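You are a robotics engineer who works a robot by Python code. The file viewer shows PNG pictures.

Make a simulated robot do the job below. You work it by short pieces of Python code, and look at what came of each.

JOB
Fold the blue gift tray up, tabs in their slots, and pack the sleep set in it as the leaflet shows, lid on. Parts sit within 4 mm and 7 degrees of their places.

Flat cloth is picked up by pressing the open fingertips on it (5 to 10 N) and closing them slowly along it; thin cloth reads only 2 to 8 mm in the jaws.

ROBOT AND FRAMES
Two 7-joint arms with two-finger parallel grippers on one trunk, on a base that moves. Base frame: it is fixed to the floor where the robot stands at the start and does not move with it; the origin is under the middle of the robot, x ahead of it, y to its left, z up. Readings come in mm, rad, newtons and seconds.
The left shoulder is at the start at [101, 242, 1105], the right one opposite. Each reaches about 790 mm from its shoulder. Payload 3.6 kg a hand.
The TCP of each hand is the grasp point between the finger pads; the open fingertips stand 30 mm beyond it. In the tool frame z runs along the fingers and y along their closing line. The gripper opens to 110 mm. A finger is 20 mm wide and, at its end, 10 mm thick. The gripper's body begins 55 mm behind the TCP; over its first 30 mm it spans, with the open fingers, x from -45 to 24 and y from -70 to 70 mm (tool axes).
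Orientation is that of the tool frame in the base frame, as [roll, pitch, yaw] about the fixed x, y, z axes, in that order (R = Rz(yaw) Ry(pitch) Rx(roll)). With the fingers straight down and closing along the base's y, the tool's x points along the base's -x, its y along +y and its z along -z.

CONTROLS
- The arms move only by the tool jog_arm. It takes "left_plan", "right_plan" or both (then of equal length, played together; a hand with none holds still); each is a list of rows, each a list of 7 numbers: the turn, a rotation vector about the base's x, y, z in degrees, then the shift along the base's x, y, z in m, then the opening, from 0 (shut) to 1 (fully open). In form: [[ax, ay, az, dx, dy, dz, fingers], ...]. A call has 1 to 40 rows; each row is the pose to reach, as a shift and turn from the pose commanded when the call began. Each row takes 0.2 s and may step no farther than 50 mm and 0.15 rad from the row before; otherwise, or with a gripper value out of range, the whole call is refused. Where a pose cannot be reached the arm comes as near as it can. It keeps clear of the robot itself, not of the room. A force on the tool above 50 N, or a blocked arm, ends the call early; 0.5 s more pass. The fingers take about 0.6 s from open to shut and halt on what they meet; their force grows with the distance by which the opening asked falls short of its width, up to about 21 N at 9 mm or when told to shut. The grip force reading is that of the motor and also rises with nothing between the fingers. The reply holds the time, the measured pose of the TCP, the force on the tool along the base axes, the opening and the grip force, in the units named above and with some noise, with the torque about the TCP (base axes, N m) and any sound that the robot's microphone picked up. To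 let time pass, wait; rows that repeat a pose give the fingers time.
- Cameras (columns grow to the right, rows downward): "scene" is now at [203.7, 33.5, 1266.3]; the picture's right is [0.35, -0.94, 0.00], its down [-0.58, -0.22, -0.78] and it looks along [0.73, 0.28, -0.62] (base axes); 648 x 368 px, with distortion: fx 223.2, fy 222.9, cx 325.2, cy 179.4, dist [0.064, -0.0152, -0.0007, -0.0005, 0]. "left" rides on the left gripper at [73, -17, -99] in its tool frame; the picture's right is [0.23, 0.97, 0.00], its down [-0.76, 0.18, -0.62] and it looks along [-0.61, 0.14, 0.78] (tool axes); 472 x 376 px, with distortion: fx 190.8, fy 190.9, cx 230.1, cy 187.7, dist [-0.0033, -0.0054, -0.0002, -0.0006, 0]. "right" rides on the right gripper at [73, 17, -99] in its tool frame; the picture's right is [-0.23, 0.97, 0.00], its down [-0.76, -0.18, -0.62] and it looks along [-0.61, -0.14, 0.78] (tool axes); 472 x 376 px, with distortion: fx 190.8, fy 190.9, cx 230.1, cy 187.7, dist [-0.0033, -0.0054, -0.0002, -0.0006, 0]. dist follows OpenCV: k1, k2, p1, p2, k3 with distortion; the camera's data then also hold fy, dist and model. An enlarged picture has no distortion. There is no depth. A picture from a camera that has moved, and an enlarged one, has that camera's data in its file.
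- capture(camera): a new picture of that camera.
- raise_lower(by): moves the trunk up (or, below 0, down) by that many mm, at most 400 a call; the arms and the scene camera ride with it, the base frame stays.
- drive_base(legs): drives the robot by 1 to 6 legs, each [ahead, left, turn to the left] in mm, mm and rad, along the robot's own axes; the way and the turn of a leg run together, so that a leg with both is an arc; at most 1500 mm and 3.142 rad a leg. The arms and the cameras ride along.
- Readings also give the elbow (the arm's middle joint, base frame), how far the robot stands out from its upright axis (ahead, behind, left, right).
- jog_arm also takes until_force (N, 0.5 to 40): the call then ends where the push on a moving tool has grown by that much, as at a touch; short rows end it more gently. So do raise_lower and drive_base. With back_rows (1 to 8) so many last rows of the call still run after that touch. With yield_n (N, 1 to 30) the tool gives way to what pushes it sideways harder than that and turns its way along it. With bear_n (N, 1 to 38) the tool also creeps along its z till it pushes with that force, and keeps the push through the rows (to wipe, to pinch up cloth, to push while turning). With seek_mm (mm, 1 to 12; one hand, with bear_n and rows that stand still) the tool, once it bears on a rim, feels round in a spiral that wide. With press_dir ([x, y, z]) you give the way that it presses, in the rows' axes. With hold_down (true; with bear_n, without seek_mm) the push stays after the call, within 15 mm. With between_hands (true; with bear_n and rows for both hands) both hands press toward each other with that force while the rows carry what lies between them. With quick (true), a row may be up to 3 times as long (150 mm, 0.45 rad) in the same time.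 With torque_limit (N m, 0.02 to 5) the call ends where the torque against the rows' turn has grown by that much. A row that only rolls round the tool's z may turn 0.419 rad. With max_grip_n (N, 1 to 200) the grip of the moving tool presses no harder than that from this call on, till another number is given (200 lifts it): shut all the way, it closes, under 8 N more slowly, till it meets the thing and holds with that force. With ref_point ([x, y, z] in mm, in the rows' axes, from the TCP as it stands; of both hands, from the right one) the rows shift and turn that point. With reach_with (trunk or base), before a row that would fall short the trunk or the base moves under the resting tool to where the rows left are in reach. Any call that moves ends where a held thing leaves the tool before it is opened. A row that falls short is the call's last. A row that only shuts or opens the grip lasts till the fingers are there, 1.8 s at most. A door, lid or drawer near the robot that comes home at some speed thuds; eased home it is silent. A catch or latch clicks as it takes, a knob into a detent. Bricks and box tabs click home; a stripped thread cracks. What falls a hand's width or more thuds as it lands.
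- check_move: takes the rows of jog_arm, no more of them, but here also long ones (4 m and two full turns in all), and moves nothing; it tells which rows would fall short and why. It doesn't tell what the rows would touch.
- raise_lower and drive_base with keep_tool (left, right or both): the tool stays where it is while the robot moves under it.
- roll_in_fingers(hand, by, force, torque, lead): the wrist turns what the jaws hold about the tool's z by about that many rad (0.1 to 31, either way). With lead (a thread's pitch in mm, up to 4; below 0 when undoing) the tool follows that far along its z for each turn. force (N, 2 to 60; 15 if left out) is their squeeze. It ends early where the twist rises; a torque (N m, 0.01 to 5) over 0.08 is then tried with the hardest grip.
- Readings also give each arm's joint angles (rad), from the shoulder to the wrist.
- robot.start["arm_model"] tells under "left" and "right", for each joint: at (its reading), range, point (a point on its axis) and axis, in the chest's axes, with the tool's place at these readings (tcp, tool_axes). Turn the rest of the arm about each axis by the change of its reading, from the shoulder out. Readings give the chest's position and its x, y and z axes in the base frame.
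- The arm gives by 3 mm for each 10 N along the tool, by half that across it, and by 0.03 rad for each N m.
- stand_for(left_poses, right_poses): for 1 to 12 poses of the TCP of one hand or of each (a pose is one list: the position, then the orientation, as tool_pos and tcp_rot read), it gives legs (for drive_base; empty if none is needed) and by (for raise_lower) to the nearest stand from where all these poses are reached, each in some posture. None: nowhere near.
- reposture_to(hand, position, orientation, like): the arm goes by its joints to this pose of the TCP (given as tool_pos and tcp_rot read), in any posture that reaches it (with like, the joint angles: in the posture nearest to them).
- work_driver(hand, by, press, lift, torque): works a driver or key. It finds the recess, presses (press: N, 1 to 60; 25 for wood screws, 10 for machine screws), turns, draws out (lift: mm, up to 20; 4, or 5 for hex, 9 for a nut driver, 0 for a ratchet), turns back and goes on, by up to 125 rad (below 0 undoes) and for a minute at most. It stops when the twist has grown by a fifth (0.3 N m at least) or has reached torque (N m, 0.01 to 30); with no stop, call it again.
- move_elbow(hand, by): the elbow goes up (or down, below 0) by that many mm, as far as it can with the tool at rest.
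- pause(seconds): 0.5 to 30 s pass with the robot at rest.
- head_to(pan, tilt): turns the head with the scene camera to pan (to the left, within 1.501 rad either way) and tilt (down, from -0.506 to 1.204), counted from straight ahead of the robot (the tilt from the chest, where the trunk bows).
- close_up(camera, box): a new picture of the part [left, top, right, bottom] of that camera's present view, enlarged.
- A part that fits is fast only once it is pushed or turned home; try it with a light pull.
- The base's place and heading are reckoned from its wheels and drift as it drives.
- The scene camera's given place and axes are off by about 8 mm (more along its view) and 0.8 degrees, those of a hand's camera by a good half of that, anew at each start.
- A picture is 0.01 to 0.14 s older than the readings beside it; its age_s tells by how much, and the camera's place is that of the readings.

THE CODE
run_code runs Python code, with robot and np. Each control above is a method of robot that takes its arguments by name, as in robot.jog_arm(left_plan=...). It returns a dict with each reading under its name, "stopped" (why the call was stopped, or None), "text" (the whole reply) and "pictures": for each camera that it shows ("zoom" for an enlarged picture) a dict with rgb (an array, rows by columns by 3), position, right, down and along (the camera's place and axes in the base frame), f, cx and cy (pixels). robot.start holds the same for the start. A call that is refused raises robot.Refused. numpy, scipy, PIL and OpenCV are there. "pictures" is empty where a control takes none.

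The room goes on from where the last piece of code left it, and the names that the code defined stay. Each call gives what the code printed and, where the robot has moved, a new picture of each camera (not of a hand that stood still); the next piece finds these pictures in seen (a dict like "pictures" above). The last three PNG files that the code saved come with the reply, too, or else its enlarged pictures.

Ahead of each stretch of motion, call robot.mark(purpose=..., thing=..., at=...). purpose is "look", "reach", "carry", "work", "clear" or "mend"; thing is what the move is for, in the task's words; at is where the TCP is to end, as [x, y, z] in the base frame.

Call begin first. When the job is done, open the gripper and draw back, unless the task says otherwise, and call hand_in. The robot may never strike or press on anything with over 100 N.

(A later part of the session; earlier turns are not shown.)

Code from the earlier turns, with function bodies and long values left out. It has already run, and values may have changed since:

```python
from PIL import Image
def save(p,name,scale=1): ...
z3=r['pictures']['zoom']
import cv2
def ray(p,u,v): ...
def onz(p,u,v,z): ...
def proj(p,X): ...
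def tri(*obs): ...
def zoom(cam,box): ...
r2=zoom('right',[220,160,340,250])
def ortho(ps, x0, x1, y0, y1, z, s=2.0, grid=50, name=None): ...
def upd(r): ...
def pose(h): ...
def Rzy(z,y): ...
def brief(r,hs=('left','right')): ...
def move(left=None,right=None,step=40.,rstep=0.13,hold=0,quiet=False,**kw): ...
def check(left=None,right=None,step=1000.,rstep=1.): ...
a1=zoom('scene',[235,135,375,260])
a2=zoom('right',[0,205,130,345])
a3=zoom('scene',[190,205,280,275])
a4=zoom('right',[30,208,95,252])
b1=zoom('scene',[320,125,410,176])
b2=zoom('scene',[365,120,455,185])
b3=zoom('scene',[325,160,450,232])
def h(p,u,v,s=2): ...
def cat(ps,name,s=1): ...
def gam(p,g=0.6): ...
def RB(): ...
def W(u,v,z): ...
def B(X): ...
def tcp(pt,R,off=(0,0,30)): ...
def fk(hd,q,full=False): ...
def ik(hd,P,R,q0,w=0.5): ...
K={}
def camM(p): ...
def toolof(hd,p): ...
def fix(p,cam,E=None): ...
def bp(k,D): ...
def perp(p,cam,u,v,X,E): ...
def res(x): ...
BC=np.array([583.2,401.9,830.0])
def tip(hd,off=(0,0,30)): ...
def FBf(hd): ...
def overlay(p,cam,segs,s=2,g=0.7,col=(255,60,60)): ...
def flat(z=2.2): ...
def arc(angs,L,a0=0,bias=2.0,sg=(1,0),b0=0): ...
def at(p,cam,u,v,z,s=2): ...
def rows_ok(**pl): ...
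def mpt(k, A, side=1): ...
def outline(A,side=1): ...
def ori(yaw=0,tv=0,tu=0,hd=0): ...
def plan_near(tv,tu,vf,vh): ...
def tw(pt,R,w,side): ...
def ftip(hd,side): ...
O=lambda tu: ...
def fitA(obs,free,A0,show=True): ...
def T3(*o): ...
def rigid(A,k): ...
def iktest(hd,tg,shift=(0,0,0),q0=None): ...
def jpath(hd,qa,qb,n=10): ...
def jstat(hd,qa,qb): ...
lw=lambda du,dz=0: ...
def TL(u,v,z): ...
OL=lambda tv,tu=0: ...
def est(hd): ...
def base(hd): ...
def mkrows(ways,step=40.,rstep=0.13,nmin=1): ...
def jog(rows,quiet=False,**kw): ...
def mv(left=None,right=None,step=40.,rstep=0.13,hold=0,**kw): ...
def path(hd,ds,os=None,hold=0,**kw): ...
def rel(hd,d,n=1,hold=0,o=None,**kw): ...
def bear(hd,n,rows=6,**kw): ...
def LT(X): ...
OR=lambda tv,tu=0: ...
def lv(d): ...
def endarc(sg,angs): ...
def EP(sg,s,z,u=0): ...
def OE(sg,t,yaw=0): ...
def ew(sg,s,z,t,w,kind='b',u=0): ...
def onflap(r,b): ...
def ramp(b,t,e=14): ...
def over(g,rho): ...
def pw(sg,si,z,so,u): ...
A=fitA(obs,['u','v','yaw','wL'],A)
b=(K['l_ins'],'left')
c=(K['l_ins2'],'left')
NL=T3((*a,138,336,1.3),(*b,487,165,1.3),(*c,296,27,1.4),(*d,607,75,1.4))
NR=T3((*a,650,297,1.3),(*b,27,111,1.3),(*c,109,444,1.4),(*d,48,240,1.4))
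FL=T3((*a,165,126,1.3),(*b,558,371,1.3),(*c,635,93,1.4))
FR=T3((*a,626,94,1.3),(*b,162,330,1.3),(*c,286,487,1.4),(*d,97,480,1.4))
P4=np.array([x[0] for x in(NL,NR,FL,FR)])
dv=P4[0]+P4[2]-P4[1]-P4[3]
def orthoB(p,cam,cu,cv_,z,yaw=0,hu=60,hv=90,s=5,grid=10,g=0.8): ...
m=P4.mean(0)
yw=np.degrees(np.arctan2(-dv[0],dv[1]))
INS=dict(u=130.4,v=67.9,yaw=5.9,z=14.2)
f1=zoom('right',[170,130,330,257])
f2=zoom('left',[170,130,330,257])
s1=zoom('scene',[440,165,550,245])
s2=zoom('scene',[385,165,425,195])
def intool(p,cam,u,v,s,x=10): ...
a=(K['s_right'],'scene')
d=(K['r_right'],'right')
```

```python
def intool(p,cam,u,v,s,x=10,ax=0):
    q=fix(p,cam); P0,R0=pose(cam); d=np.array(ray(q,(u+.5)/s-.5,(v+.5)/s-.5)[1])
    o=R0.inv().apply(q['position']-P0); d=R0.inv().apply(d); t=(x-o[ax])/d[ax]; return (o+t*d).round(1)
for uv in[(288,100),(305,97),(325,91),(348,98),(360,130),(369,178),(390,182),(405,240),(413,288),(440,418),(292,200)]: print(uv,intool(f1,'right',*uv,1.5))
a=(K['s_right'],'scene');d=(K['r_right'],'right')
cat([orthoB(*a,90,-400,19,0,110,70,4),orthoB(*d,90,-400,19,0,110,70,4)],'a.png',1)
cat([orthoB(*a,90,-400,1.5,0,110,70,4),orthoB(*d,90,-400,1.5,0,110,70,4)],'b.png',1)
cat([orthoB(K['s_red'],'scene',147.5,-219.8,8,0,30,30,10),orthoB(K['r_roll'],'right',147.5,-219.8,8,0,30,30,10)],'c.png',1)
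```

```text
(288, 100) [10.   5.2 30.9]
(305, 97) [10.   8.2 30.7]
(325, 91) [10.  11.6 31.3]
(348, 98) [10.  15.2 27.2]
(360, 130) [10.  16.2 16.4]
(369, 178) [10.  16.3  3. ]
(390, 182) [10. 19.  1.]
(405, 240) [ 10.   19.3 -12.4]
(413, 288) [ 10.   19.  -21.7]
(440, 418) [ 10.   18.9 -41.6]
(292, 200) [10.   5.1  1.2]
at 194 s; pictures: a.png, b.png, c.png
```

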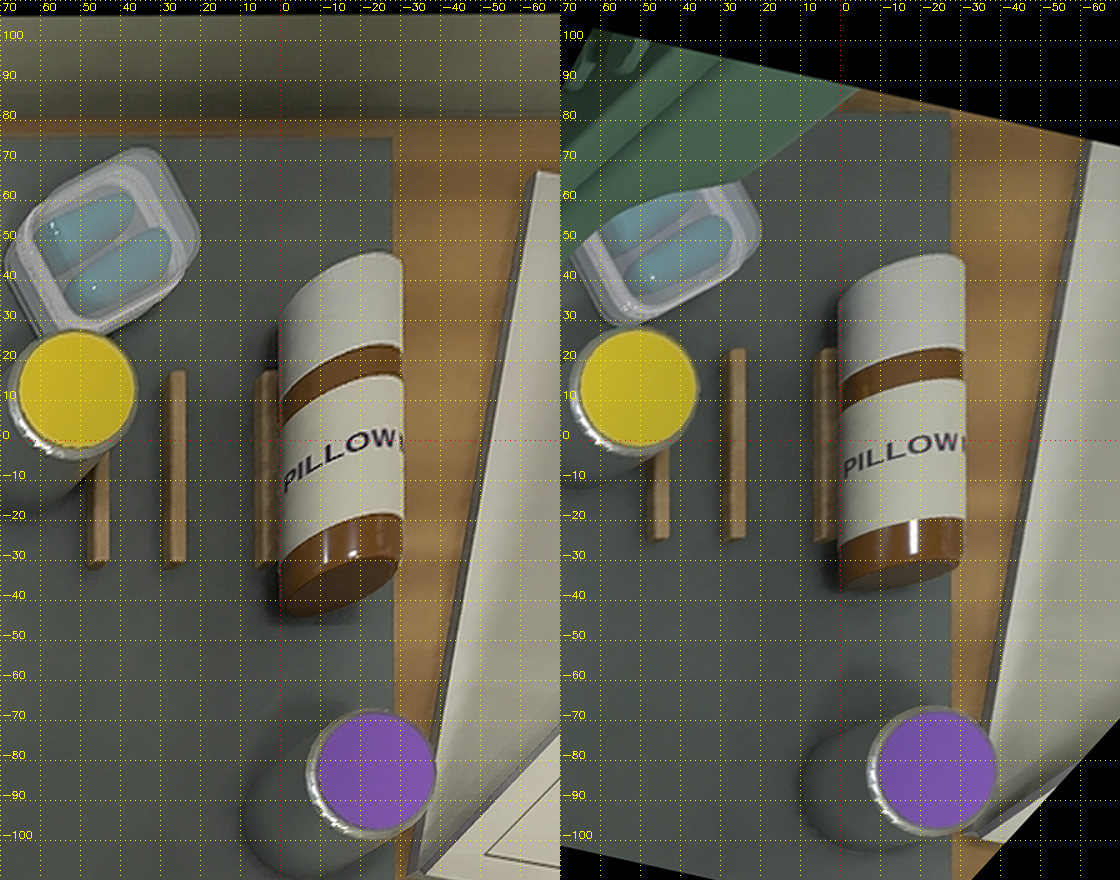

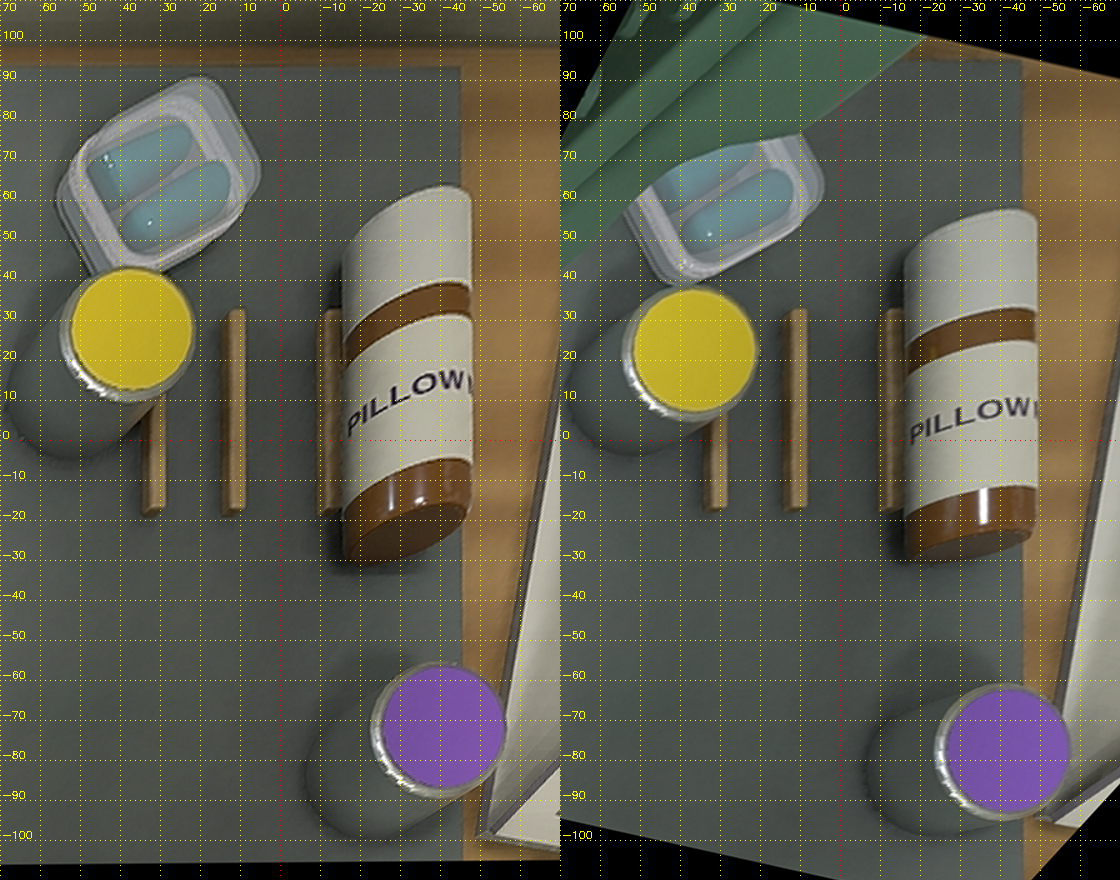

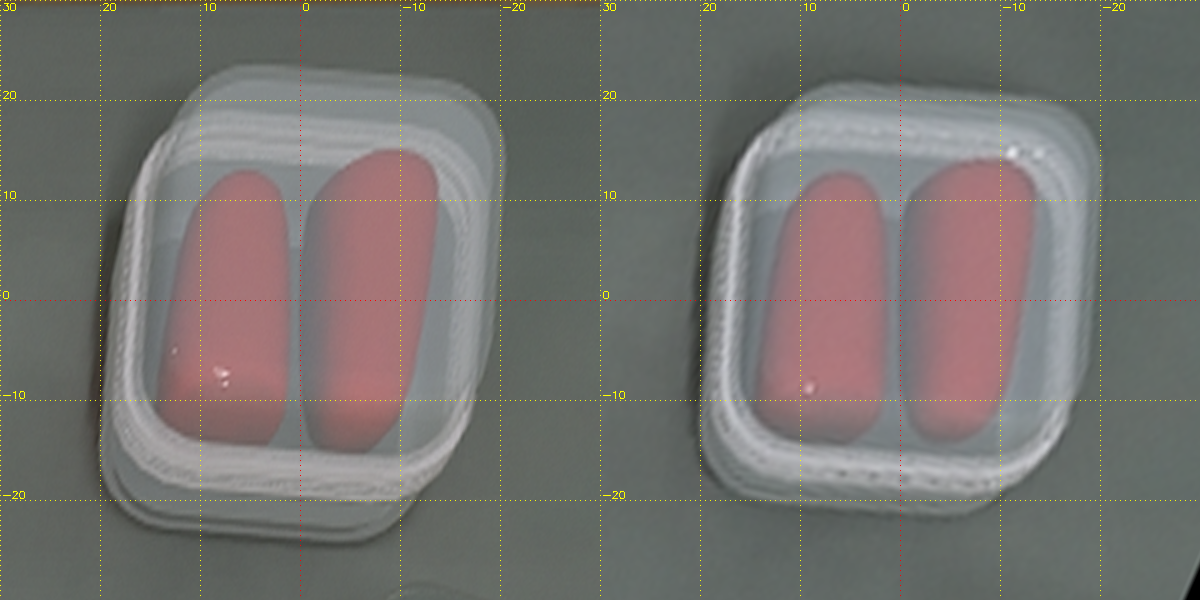

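```python
pics={k:v for k,v in globals().items() if isinstance(v,dict) and 'rgb' in v}
print(list(pics))
names=list(pics)
ims=[]
for k in names:
    im=Image.fromarray(np.asarray(pics[k]['rgb'])).resize((216,130)); a_=np.array(im); cv2.putText(a_,k,(3,14),0,0.55,(255,0,0),2); ims.append(a_)
while len(ims)%7: ims.append(np.zeros((130,216,3),np.uint8))
Image.fromarray(np.vstack([np.hstack(ims[i:i+7]) for i in range(0,len(ims),7)])).save('a.png')
```

```text
['z1', 'z2', 'z3', 'l1', 'r1', 'r2', 'sc', 'a1', 'a2', 'a3', 'L0', 'a4', 'b1', 'b2', 'b3', 'c1', 'c2', 'c3', 'c4', 'c5', 'f1', 'f2', 'f3', 'f4', 'f5', 'd1', 'd2', 'd3', 'd4', 'd5', 'd6', 'p', 'g1', 'g2', 'g3', 'g4', 'g5', 'pl', 'e1', 's1', 'l1_', 'ps', 's2']
at 194 s; pictures: a.png
```

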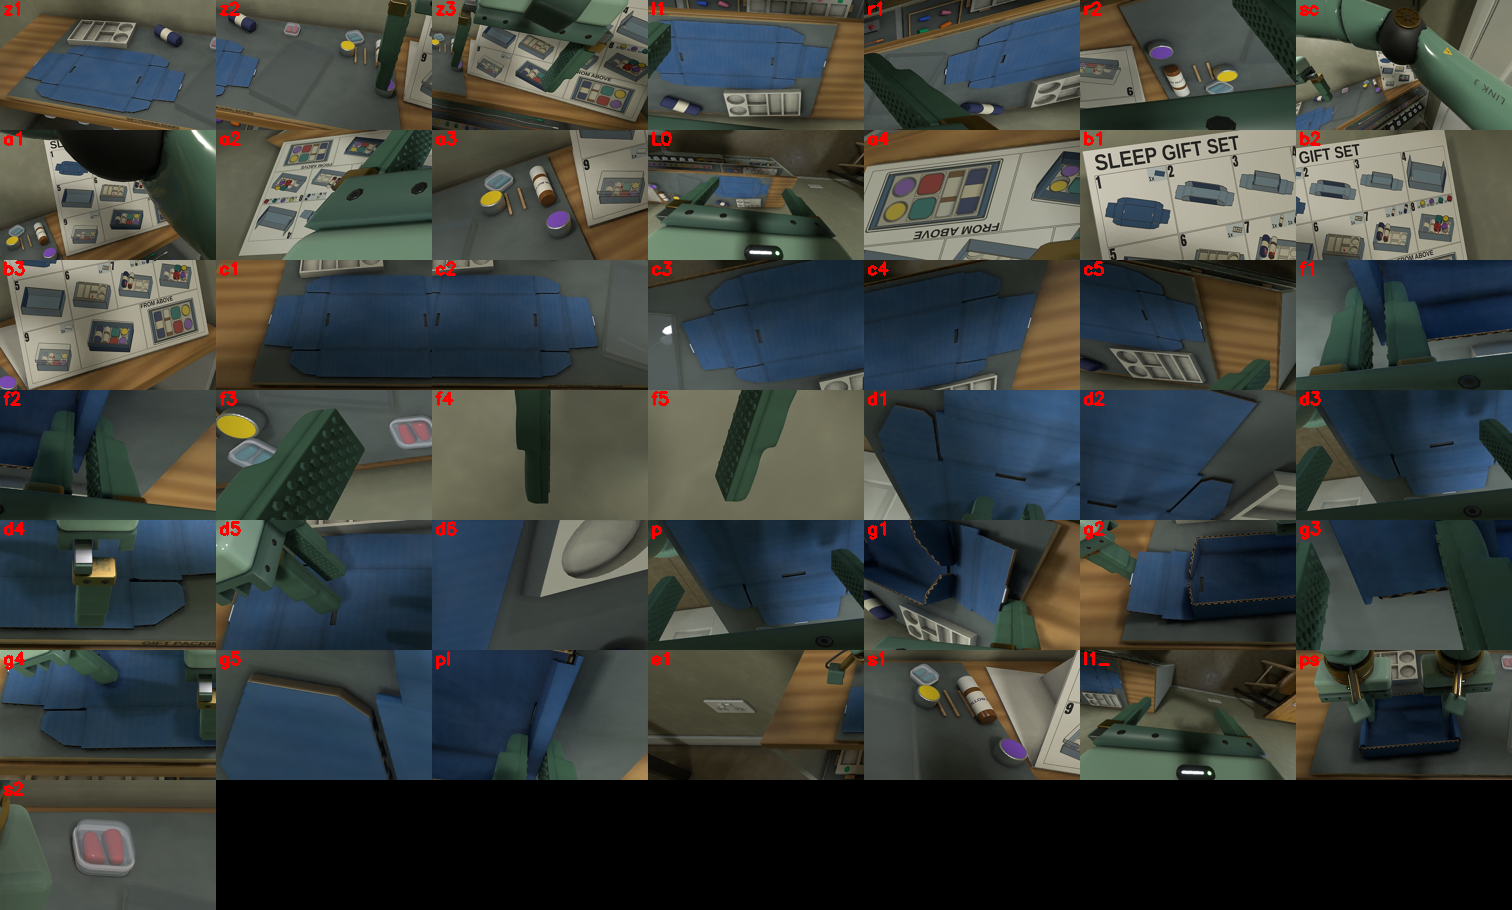

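```python
K['leaf_a4']=a4;K['leaf_b3']=b3;K['leaf_b2']=b2
cat([gam(b3,0.8)],'a.png',2.3)
cat([np.rot90(gam(a4,0.8),2)],'b.png',2.5)
```

```text
at 194 s; pictures: a.png, b.png
```

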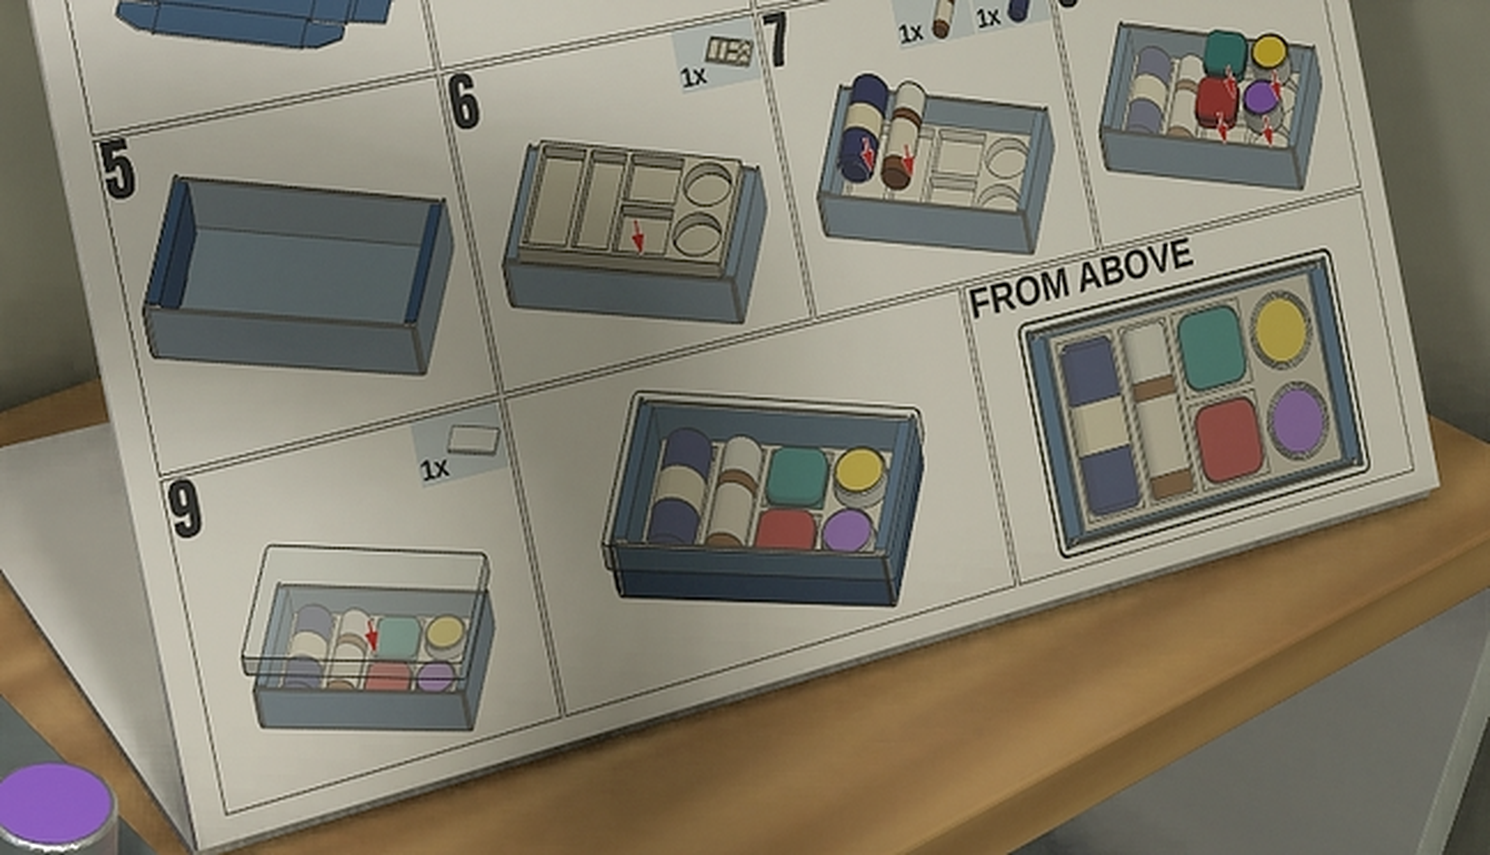

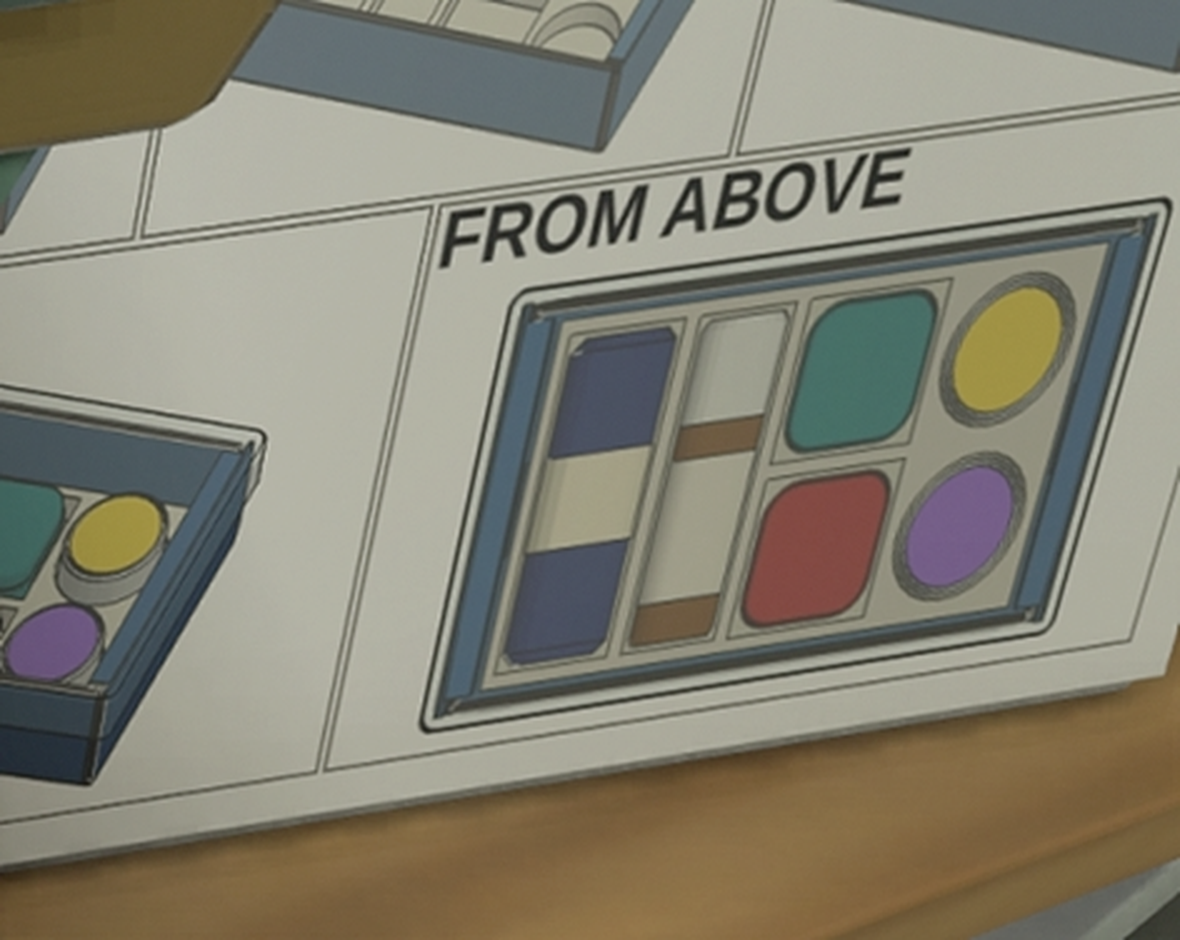

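```python
for k,pp in[('a1',a1),('a3',a3),('b1',b1),('b3',b3),('z3',z3),('r2',r2),('a2',a2)]: print(k,B(pp['position']).round(),pp['rgb'].shape)
sc1=zoom('scene',[480,100,648,270])
cat([gam(b1,0.8),gam(a3,0.8)],'a.png',1.2)
cat([gam(sc1,0.8),gam(r2,0.8)],'b.png',1.3)
cat([gam(a1,0.8),gam(b3,0.8)],'c.png',1.2)
```

```text
a1 [-435. -384.  453.] (372, 648, 3)
a3 [-435. -384.  453.] (372, 648, 3)
b1 [-403. -155.  453.] (372, 648, 3)
b3 [-403. -155.  453.] (372, 648, 3)
z3 [-428. -311.  436.] (372, 648, 3)
r2 [-308. -395.  377.] (376, 472, 3)
a2 [-246. -183.  378.] (376, 472, 3)
at 194 s; pictures: a.png, b.png, c.png
```

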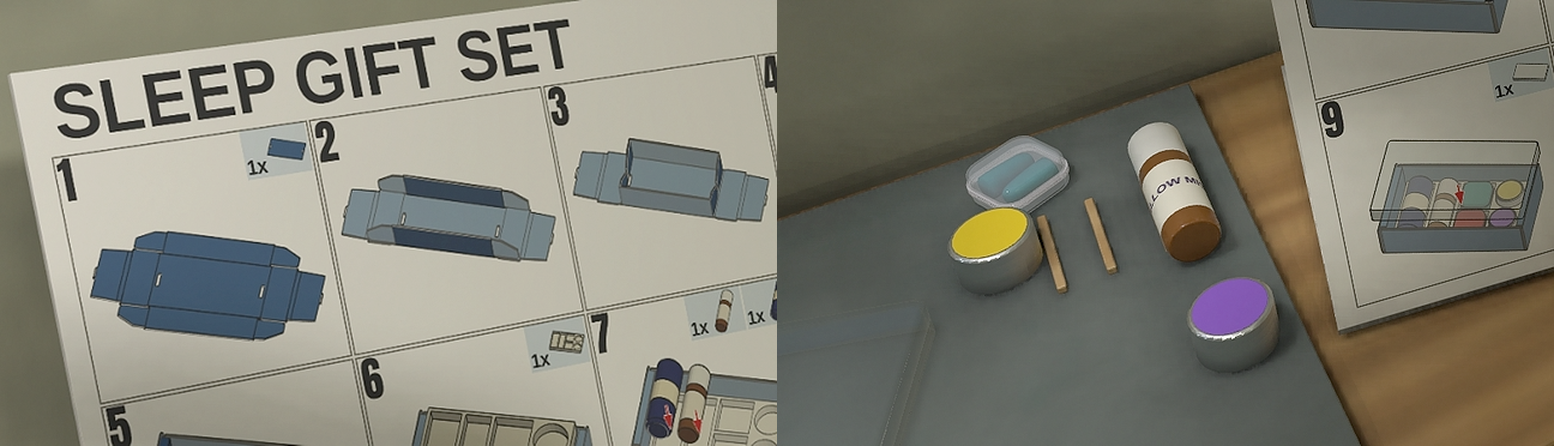

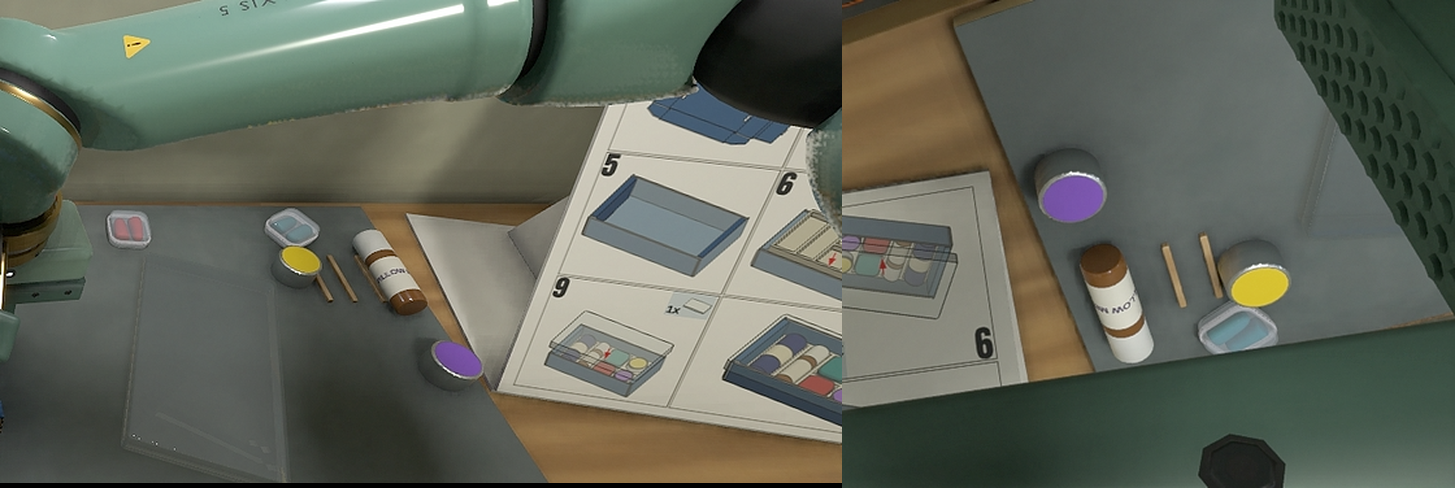

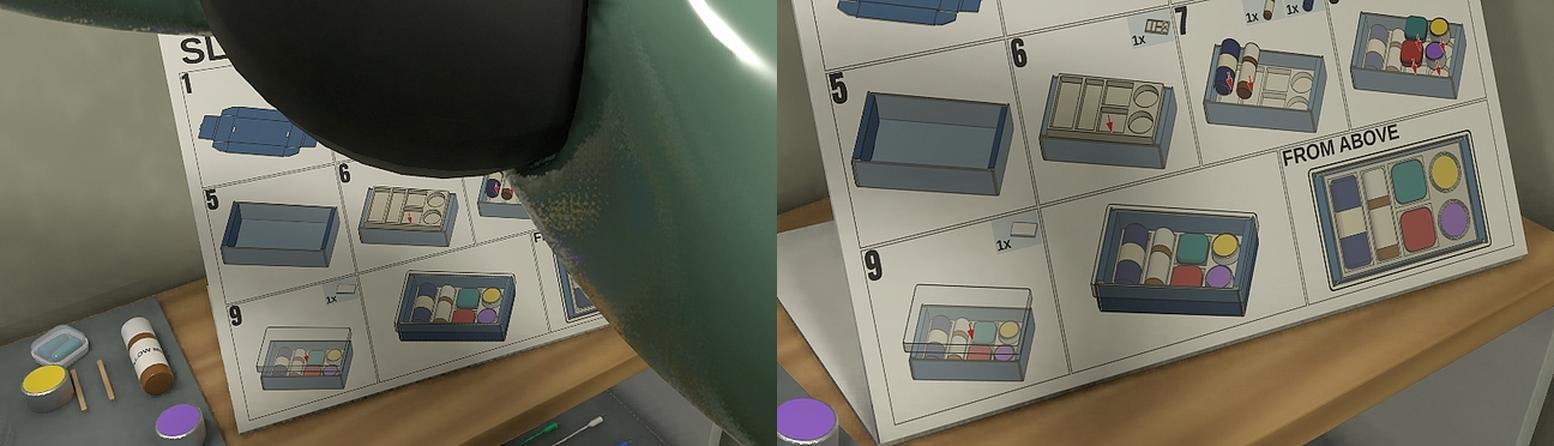

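```python
print('corner',T3((sc1,'scene',498,390,1.3),(a1,'scene',239,434,1.2),(b3,'scene',881-777,443,1.2)))
print('frame bottom',T3((sc1,'scene',516,382,1.3),(a1,'scene',251,419,1.2),(b3,'scene',897-777,424,1.2)))
print('frame 9',T3((sc1,'scene',558,275,1.3),(a1,'scene',227,304,1.2),(b3,'scene',859-777,249,1.2)))
print('frame 5',T3((sc1,'scene',607,151,1.3),(a1,'scene',203,187,1.2),(b3,'scene',825-777,72,1.2),(b1,'scene',101,404,1.2)))
print('frame 1',T3((a1,'scene',179,72,1.2),(b1,'scene',53,158,1.2)))
print('right bottom',at(b3,'scene',1527-777,255,-3,1.2))
print('purple',T3((K['s_right'],'scene',607,395,1.3),(K['r_right'],'right',933-842,116,1.3),(a3,'scene',1232-777,305,1.2)),T3((K['s_right'],'scene',607,395,1.3),(K['r_right'],'right',933-842,116,1.3),(r2,'right',1072-842,198,1.3)))
print('yellow',T3((K['s_right'],'scene',256,172,1.3),(K['r_right'],'right',1307-842,311,1.3),(a3,'scene',990-777,232,1.2)))
```

```text
corner (array([  -3.6, -461.8,   -5.1]), [0.4, 0.5, 0.7])
frame bottom (array([  -0.6, -473. ,    0.6]), [0.5, 0.9, 1.3])
frame 9 (array([  42.3, -479.5,   75.7]), [1.6, 1.9, 1.2])
frame 5 (array([  85.9, -487.2,  152. ]), [1.5, 2.2, 0.9, 0.2])
frame 1 (array([ 129.2, -494.9,  227.8]), [1.0, 1.0])
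right bottom [ -79.31 -867.08   -3.  ]
purple (array([   8. , -425.3,   18.2]), [0.9, 1.2, 2.0]) (array([   7.8, -425.6,   17.2]), [0.2, 0.6, 0.7])
yellow (array([ 102.5, -349.6,   19. ]), [0.8, 1.2, 2.0])
at 194 s; pictures: none, as the robot has not moved
```

```python
pL=robot.capture(camera='left')['pictures']['left']
for uv in[(28,268),(412,308),(75,213),(378,250)]:
    print(uv,intool(pL,'left',*uv,1,24,0),intool(pL,'left',*uv,1,-55,2))
def IL(u,v,z,I=None):
    I=I or INS; c_,s_=np.cos(np.radians(I['yaw'])),np.sin(np.radians(I['yaw'])); return np.array([I['u']+c_*u-s_*v,I['v']+s_*u+c_*v,z])
ps=zoom('scene',[185,90,405,230]); cat([gam(ps,0.8)],'a.png',2)
```

```text
(28, 268) [ 24.  -54.5 -73.7] [-18.  -84.5 -55. ]
(412, 308) [ 24.   56.  -73.8] [-18.4 113.5 -55. ]
(75, 213) [ 24.  -54.6 -55.2] [ 23.7 -54.8 -55. ]
(378, 250) [ 24.   58.2 -51.9] [ 27.7  53.1 -55. ]
at 194 s; pictures: a.png
```

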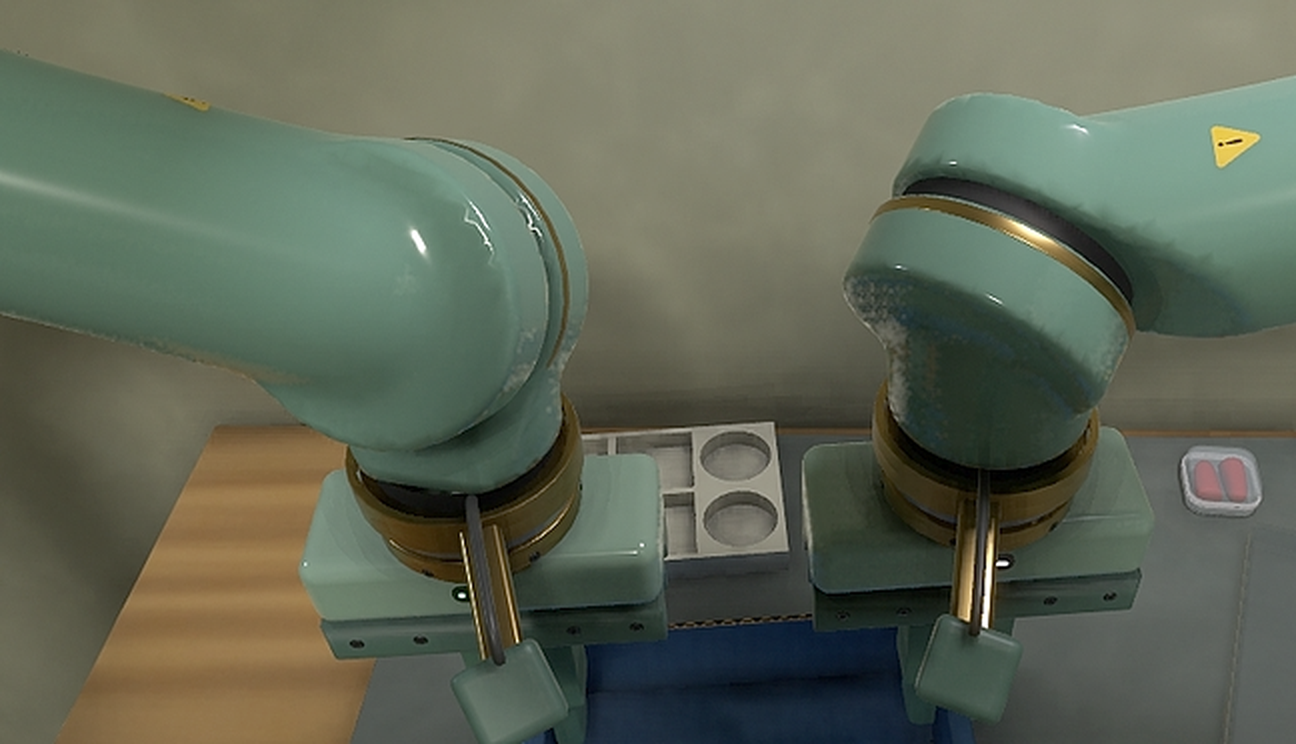

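```python
pl0,Rl0=base('left'); pr0,Rr0=base('right')
RI=ori(0,0,-8,INS['yaw']); RBo=ori(0,7,0,0)
up=np.array([0,0,1.])
L=[(pl0+5*up,Rl0,19),(pl0+8*up,Rl0,21),(pl0+42*up,Rl0,21),(tcp(IL(-50,8.1,62),RI),RI,19),(tcp(IL(-16,8.1,40),RI),RI,18)]
Rw=[(pr0+4*up,Rr0,19),(pr0+8*up,Rr0,21),(pr0+45*up,Rr0,21),(tcp((50,-270,85),ori(0,4,0,2)),ori(0,4,0,2),30),(tcp((85,-415,62),RBo),RBo,36)]
rows=mkrows({'left':L,'right':Rw},[40,40,25,40,35])
print(len(rows['left']),robot.check_move(left_plan=rows['left'],right_plan=rows['right'])['text'])
```

```text
14 right hand would fall short: row 14 (row 14: joint 3, 7 at its end (1 is at the shoulder); short by 4.0 mm and 0.0 rad; another posture of the arm reaches the last pose; with reach_with the robot looks for a place from which the rows are in reach)
at 194 s; pictures: scene
```

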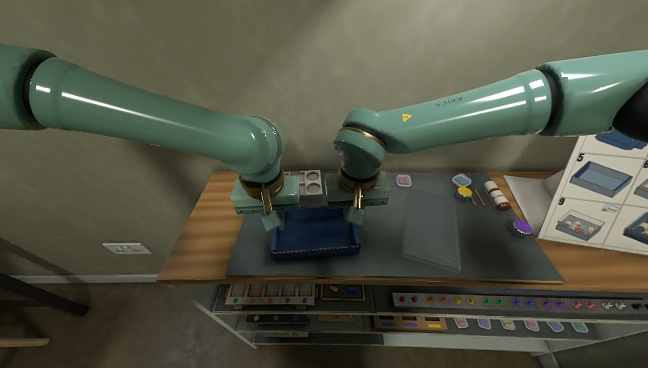

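```python
am=robot.start['arm_model']['right']; print([j['range'] for j in am['joints']] if 'joints' in am else am)
def tst(hd,ways,step=150,rstep=0.4):
    rows=mkrows({hd:ways},step,rstep); return robot.check_move(**{hd+'_plan':rows[hd]})['text'][:260]
for tv,tu in[(7,0),(7,-10),(7,10),(12,-15)]:
    R_=ori(0,tv,tu,0)
    print(tv,tu,tst('right',[(pr0+45*up,Rr0,21),(tcp((85,-415,62),R_),R_,36),(tcp((92,-419,9),R_),R_,36)],50))
R_=ori(-180,10,0,0); Rm=ori(-90,5,0,0)
print(tst('right',[(pr0+45*up,Rr0,21),(tcp((30,-250,85),Rm),Rm,30),(tcp((85,-415,62),R_),R_,36),(tcp((92,-419,9),R_),R_,36)],50))
```

```text
{'at': [2.39581, 0.38711, -1.61356, 1.84045, -1.62787, 1.95634, -2.33001], 'range': [[-1.15192, 2.96706], [-0.40143, 2.56563], [-2.56563, 2.56563], [0.03491, 2.51327], [-2.86234, 2.86234], [-2.86234, 2.86234], [-3.00197, 3.00197]], 'point': [[19.4, -173.9, 0.1], [19.4, -241.9, 0.1], [78.2, -277.2, 63.8], [223.7, -332.7, 219.7], [253.6, -244.7, 246.1], [275.1, -50.3, 257.5], [287.5, -50.3, 203.9]], 'axis': [[0.0, -1.0, -0.0002], [0.735, 0.0001, -0.6781], [0.628, -0.3775, 0.6805], [-0.7234, 0.0394, 0.6893], [0.1094, 0.9923, 0.0581], [-0.499, 0.5959, -0.6292], [0.226, 0.0001, -0.9741]], 'slides': [False, False, False, False, False, False, False], 'tcp': [318.0, -50.3, 72.4], 'tool_axes': [[-0.9741, -0.0003, -0.226], [-0.0003, 1.0, 0.0], [0.226, 0.0001, -0.9741]]}
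7 0 right hand would fall short: row 8 (row 8: joint 3, 7 at its end (1 is at the shoulder); short by 5.0 mm and 0.0 rad; another posture of the arm reaches the last pose; with reach_with the robot looks for a place from which the rows are in reach)
7 -10 every row is in reach
7 10 right hand would fall short: row 7, 8, 9, 10 (row 7: joint 7 at its end (1 is at the shoulder); short by 20.0 mm and 0.017 rad; another posture of the arm reaches the last pose; with reach_with the robot looks for a place from which the rows are in reach)
12 -15 every row is in reach
right hand would fall short: row 10, 11, 12 (row 10: joint 7 at its end (1 is at the shoulder); short by 23.0 mm and 3.159 rad; another posture of the arm reaches the last pose; with reach_with the robot looks for a place from which the rows are in reach)
at 194 s; pictures: scene
```

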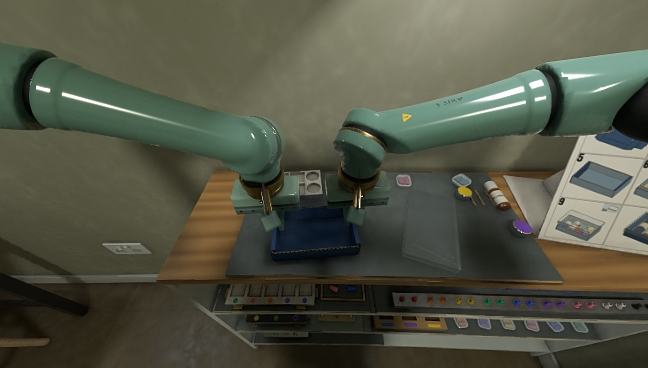

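```python
RBo=ori(0,9,-12,0); Rm=ori(0,5,-7,2)
Rw=[(pr0+4*up,Rr0,19),(pr0+8*up,Rr0,21),(pr0+45*up,Rr0,21),(tcp((45,-260,85),Rm),Rm,30),(tcp((85,-412,60),RBo),RBo,36)]
robot.mark(purpose='clear',thing='folded blue gift tray',at=list(map(float,L[2][0])))
rows=mkrows({'left':L[:3],'right':Rw[:3]},[40,40,20])
r=jog(rows,max_grip_n=200)
robot.mark(purpose='reach',thing='insert (left hand) and bottle (right hand)',at=list(map(float,L[-1][0])))
r=mv(left=L[3:],right=Rw[3:],step=[42,38])
print(tip('left'),tip('right'))
```

```text
t=195.3 stopped=None
  left p=[571.7 486.8 912.2] rot=[-180.     0.1 -167. ] F=[ 0.3  0.3 -0.5] T=[0.01, 0.02, 0.0] w=21.0 g=0.0
  right p=[607.6 328.7 913.1] rot=[ 180.     0.  -166.3] F=[-0.3 -0.4 -1. ] T=[-0.01, -0.02, -0.02] w=20.8 g=0.0
  left joints allow a turn about the tool's z of: [5.585, -1.571] | right joints allow a turn about the tool's z of: [5.76, -0.698]
t=198.8 stopped=None
  left p=[680.7 492.1 897.5] rot=[-179.9    8.  -166. ] F=[-1.   0.4  0.2] T=[-0.03, 0.0, 0.03] w=18.3 g=0.1
  right p=[719.3  12.  919.4] rot=[-171.1   11.7 -172.1] F=[-0.1  0.1 -0.4] T=[0.01, -0.01, 0.0] w=35.9 g=0.0
  left joints allow a turn about the tool's z of: [4.887, -1.745] | right joints allow a turn about the tool's z of: [6.109, -0.175]
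[113.5   75.73  37.79] [  85.15 -409.99   60.38]
at 199 s; pictures: scene, right, left
```

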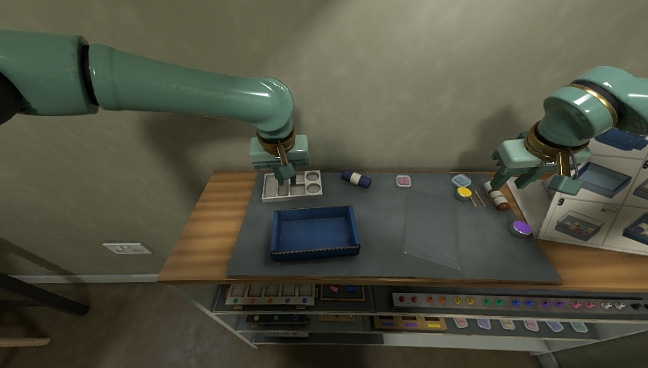

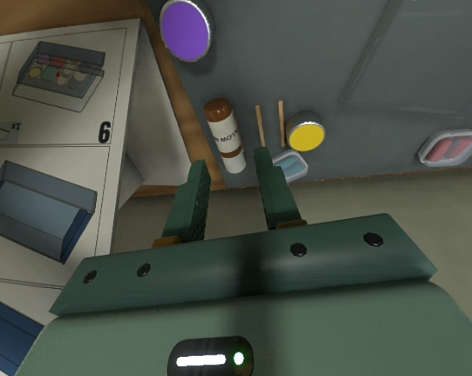

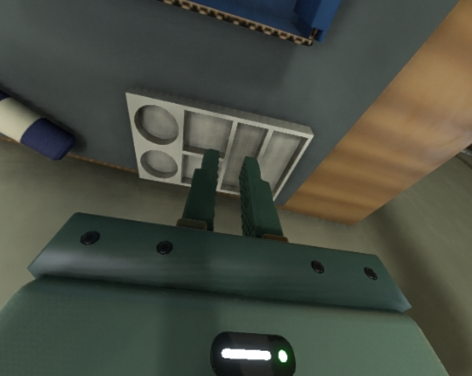

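```python
K['s_tray']=zoom('scene',[255,195,375,270]); K['l_ins3']=zoom('left',[110,60,330,235]); K['r_b']=zoom('right',[170,70,350,213]); K['r_p']=zoom('right',[120,0,260,111]); K['r_lid4']=zoom('right',[300,0,472,180]); K['l_roll']=zoom('left',[0,70,130,180]); K['l_tray']=zoom('left',[150,0,350,100])
A.update(wL=90,sL=90,iL=90,sR=90,iR=90,eLn=90,eLf=90)
def trayseg(A=A):
    sg=[]
    for su in(1,-1):
        for uu in(45.2,48.0): sg.append([TL(su*uu,-80.6,40.2),TL(su*uu,80.6,40.2)])
    sg.append([TL(-48,-82,0.3),TL(-48,82,0.3)]); sg.append([TL(45.2,-76,3.1),TL(45.2,76,3.1)])
    for sv in(1,-1):
        for vv in(75.7,85): sg.append([TL(-44,sv*vv,42.5),TL(44,sv*vv,42.5)])
    return sg
def insseg(I=None,dz=0):
    I=I or INS; z=I['z']+dz; rect=lambda u0,u1,v0,v1:[IL(u0,v0,z,I),IL(u0,v1,z,I),IL(u1,v1,z,I),IL(u1,v0,z,I),IL(u0,v0,z,I)]
    sg=[rect(-42.8,42.8,-73.2,73.2),rect(-39.4,39.4,39.5,69.8),rect(-39.4,39.4,10,35.6),rect(1.8,39.4,-31.4,6.3),rect(-39.4,-1.8,-31.4,6.3)]
    for su in(1,-1): sg.append([IL(su*20.7+17.4*np.cos(t),-52.5+17.4*np.sin(t),z,I) for t in np.linspace(0,2*np.pi,20)])
    return sg
cat([overlay(K['s_tray'],'scene',trayseg(),s=2.2)],'a.png',1)
cat([overlay(K['l_ins3'],'left',insseg(),s=2.5)],'b.png',1)
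cat([gam(K['r_b'],0.8),gam(K['r_lid4'],0.6)],'c.png',1.7)
```

```text
at 199 s; pictures: a.png, b.png, c.png
```

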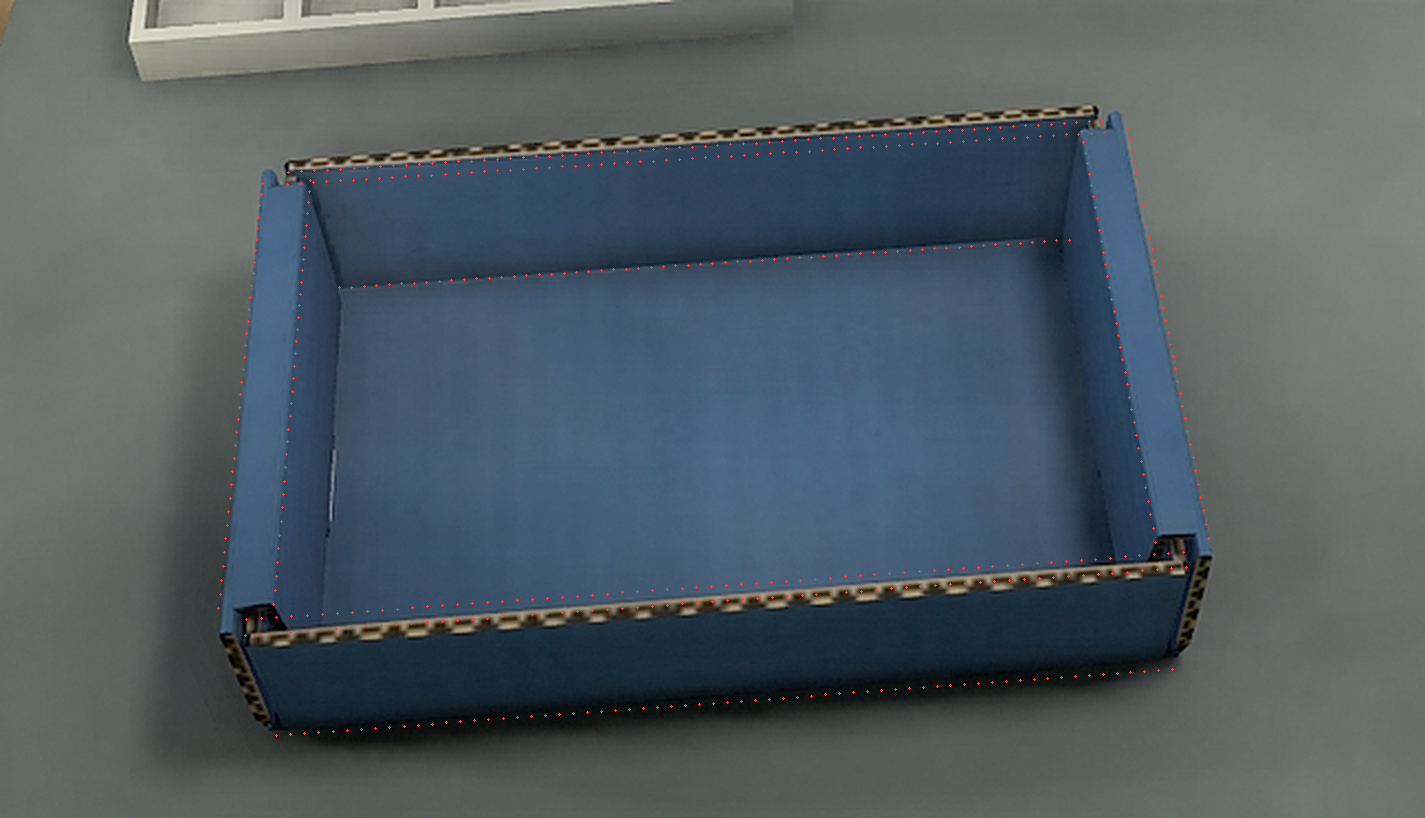

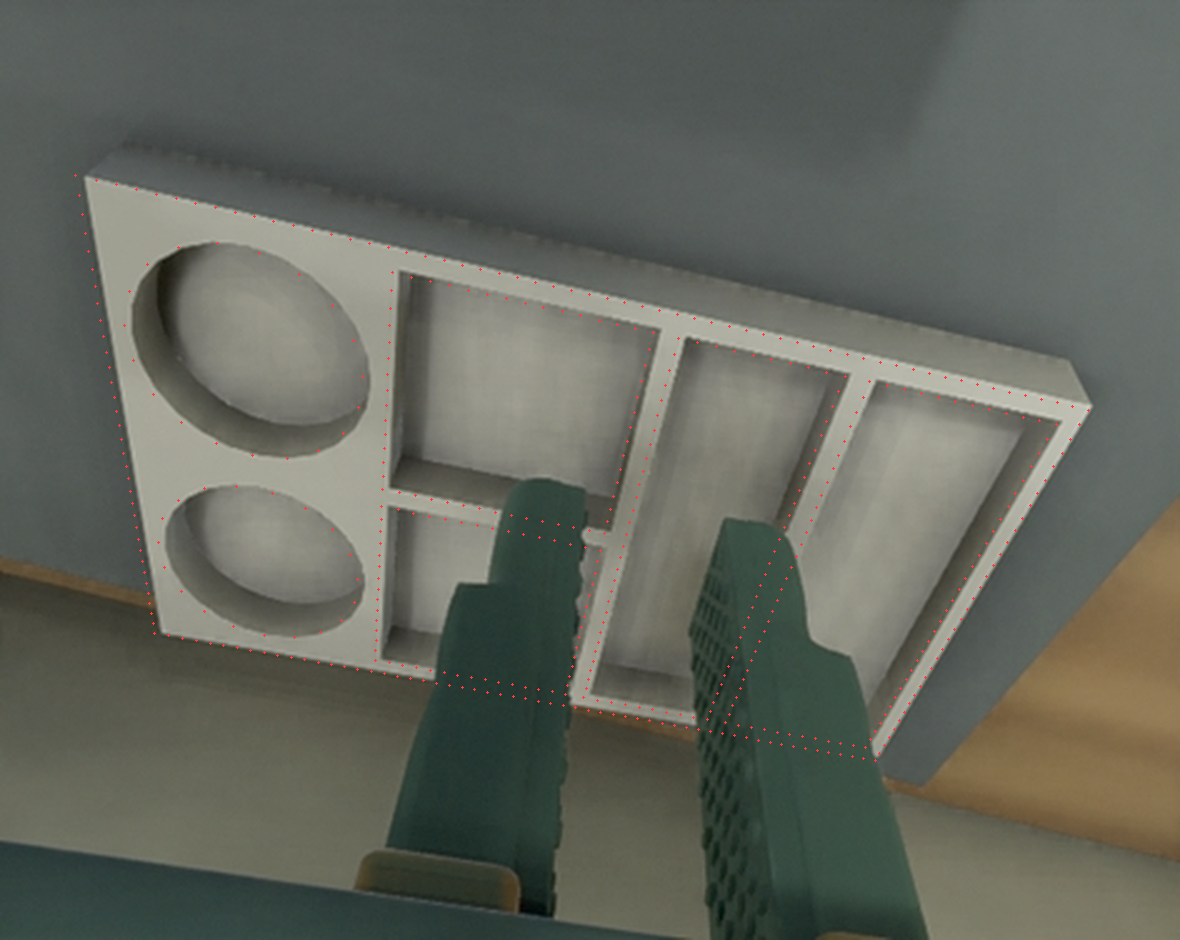

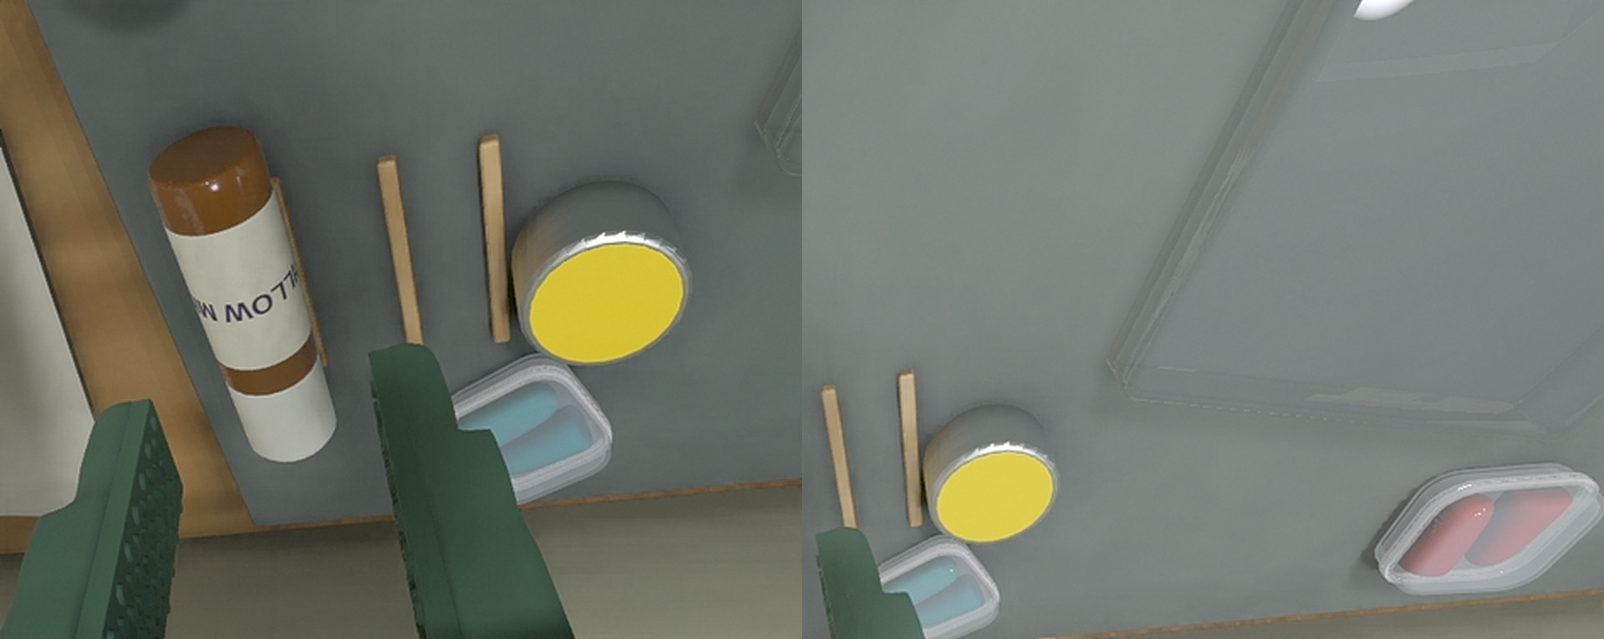

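```python
INS['v']=68.5
Pg=tcp(IL(-16,8.1,7.5),RI)
robot.mark(purpose='reach',thing='insert',at=list(map(float,Pg)))
r=mv(left=[(tcp(IL(-16,8.1,20),RI),RI,16),(Pg,RI,14),(Pg,RI,0)],step=[20,7,7],hold=1)
print(tip('left'),IL(-16,8.1,7.5))
pl=zoom('left',[90,60,360,275])
cat([overlay(pl,'left',insseg(),s=2.5)],'b.png',1)
```

```text
t=200.5 stopped=None
  left p=[680.3 492.4 866.6] rot=[-179.9    7.8 -165.6] F=[0.  0.6 0. ] T=[-0.03, -0.02, -0.02] w=2.7 g=21.7
  left joints allow a turn about the tool's z of: [4.887, -1.571]
[113.08  76.14   6.88] [113.65  74.91   7.5 ]
at 201 s; pictures: scene, left, b.png
```

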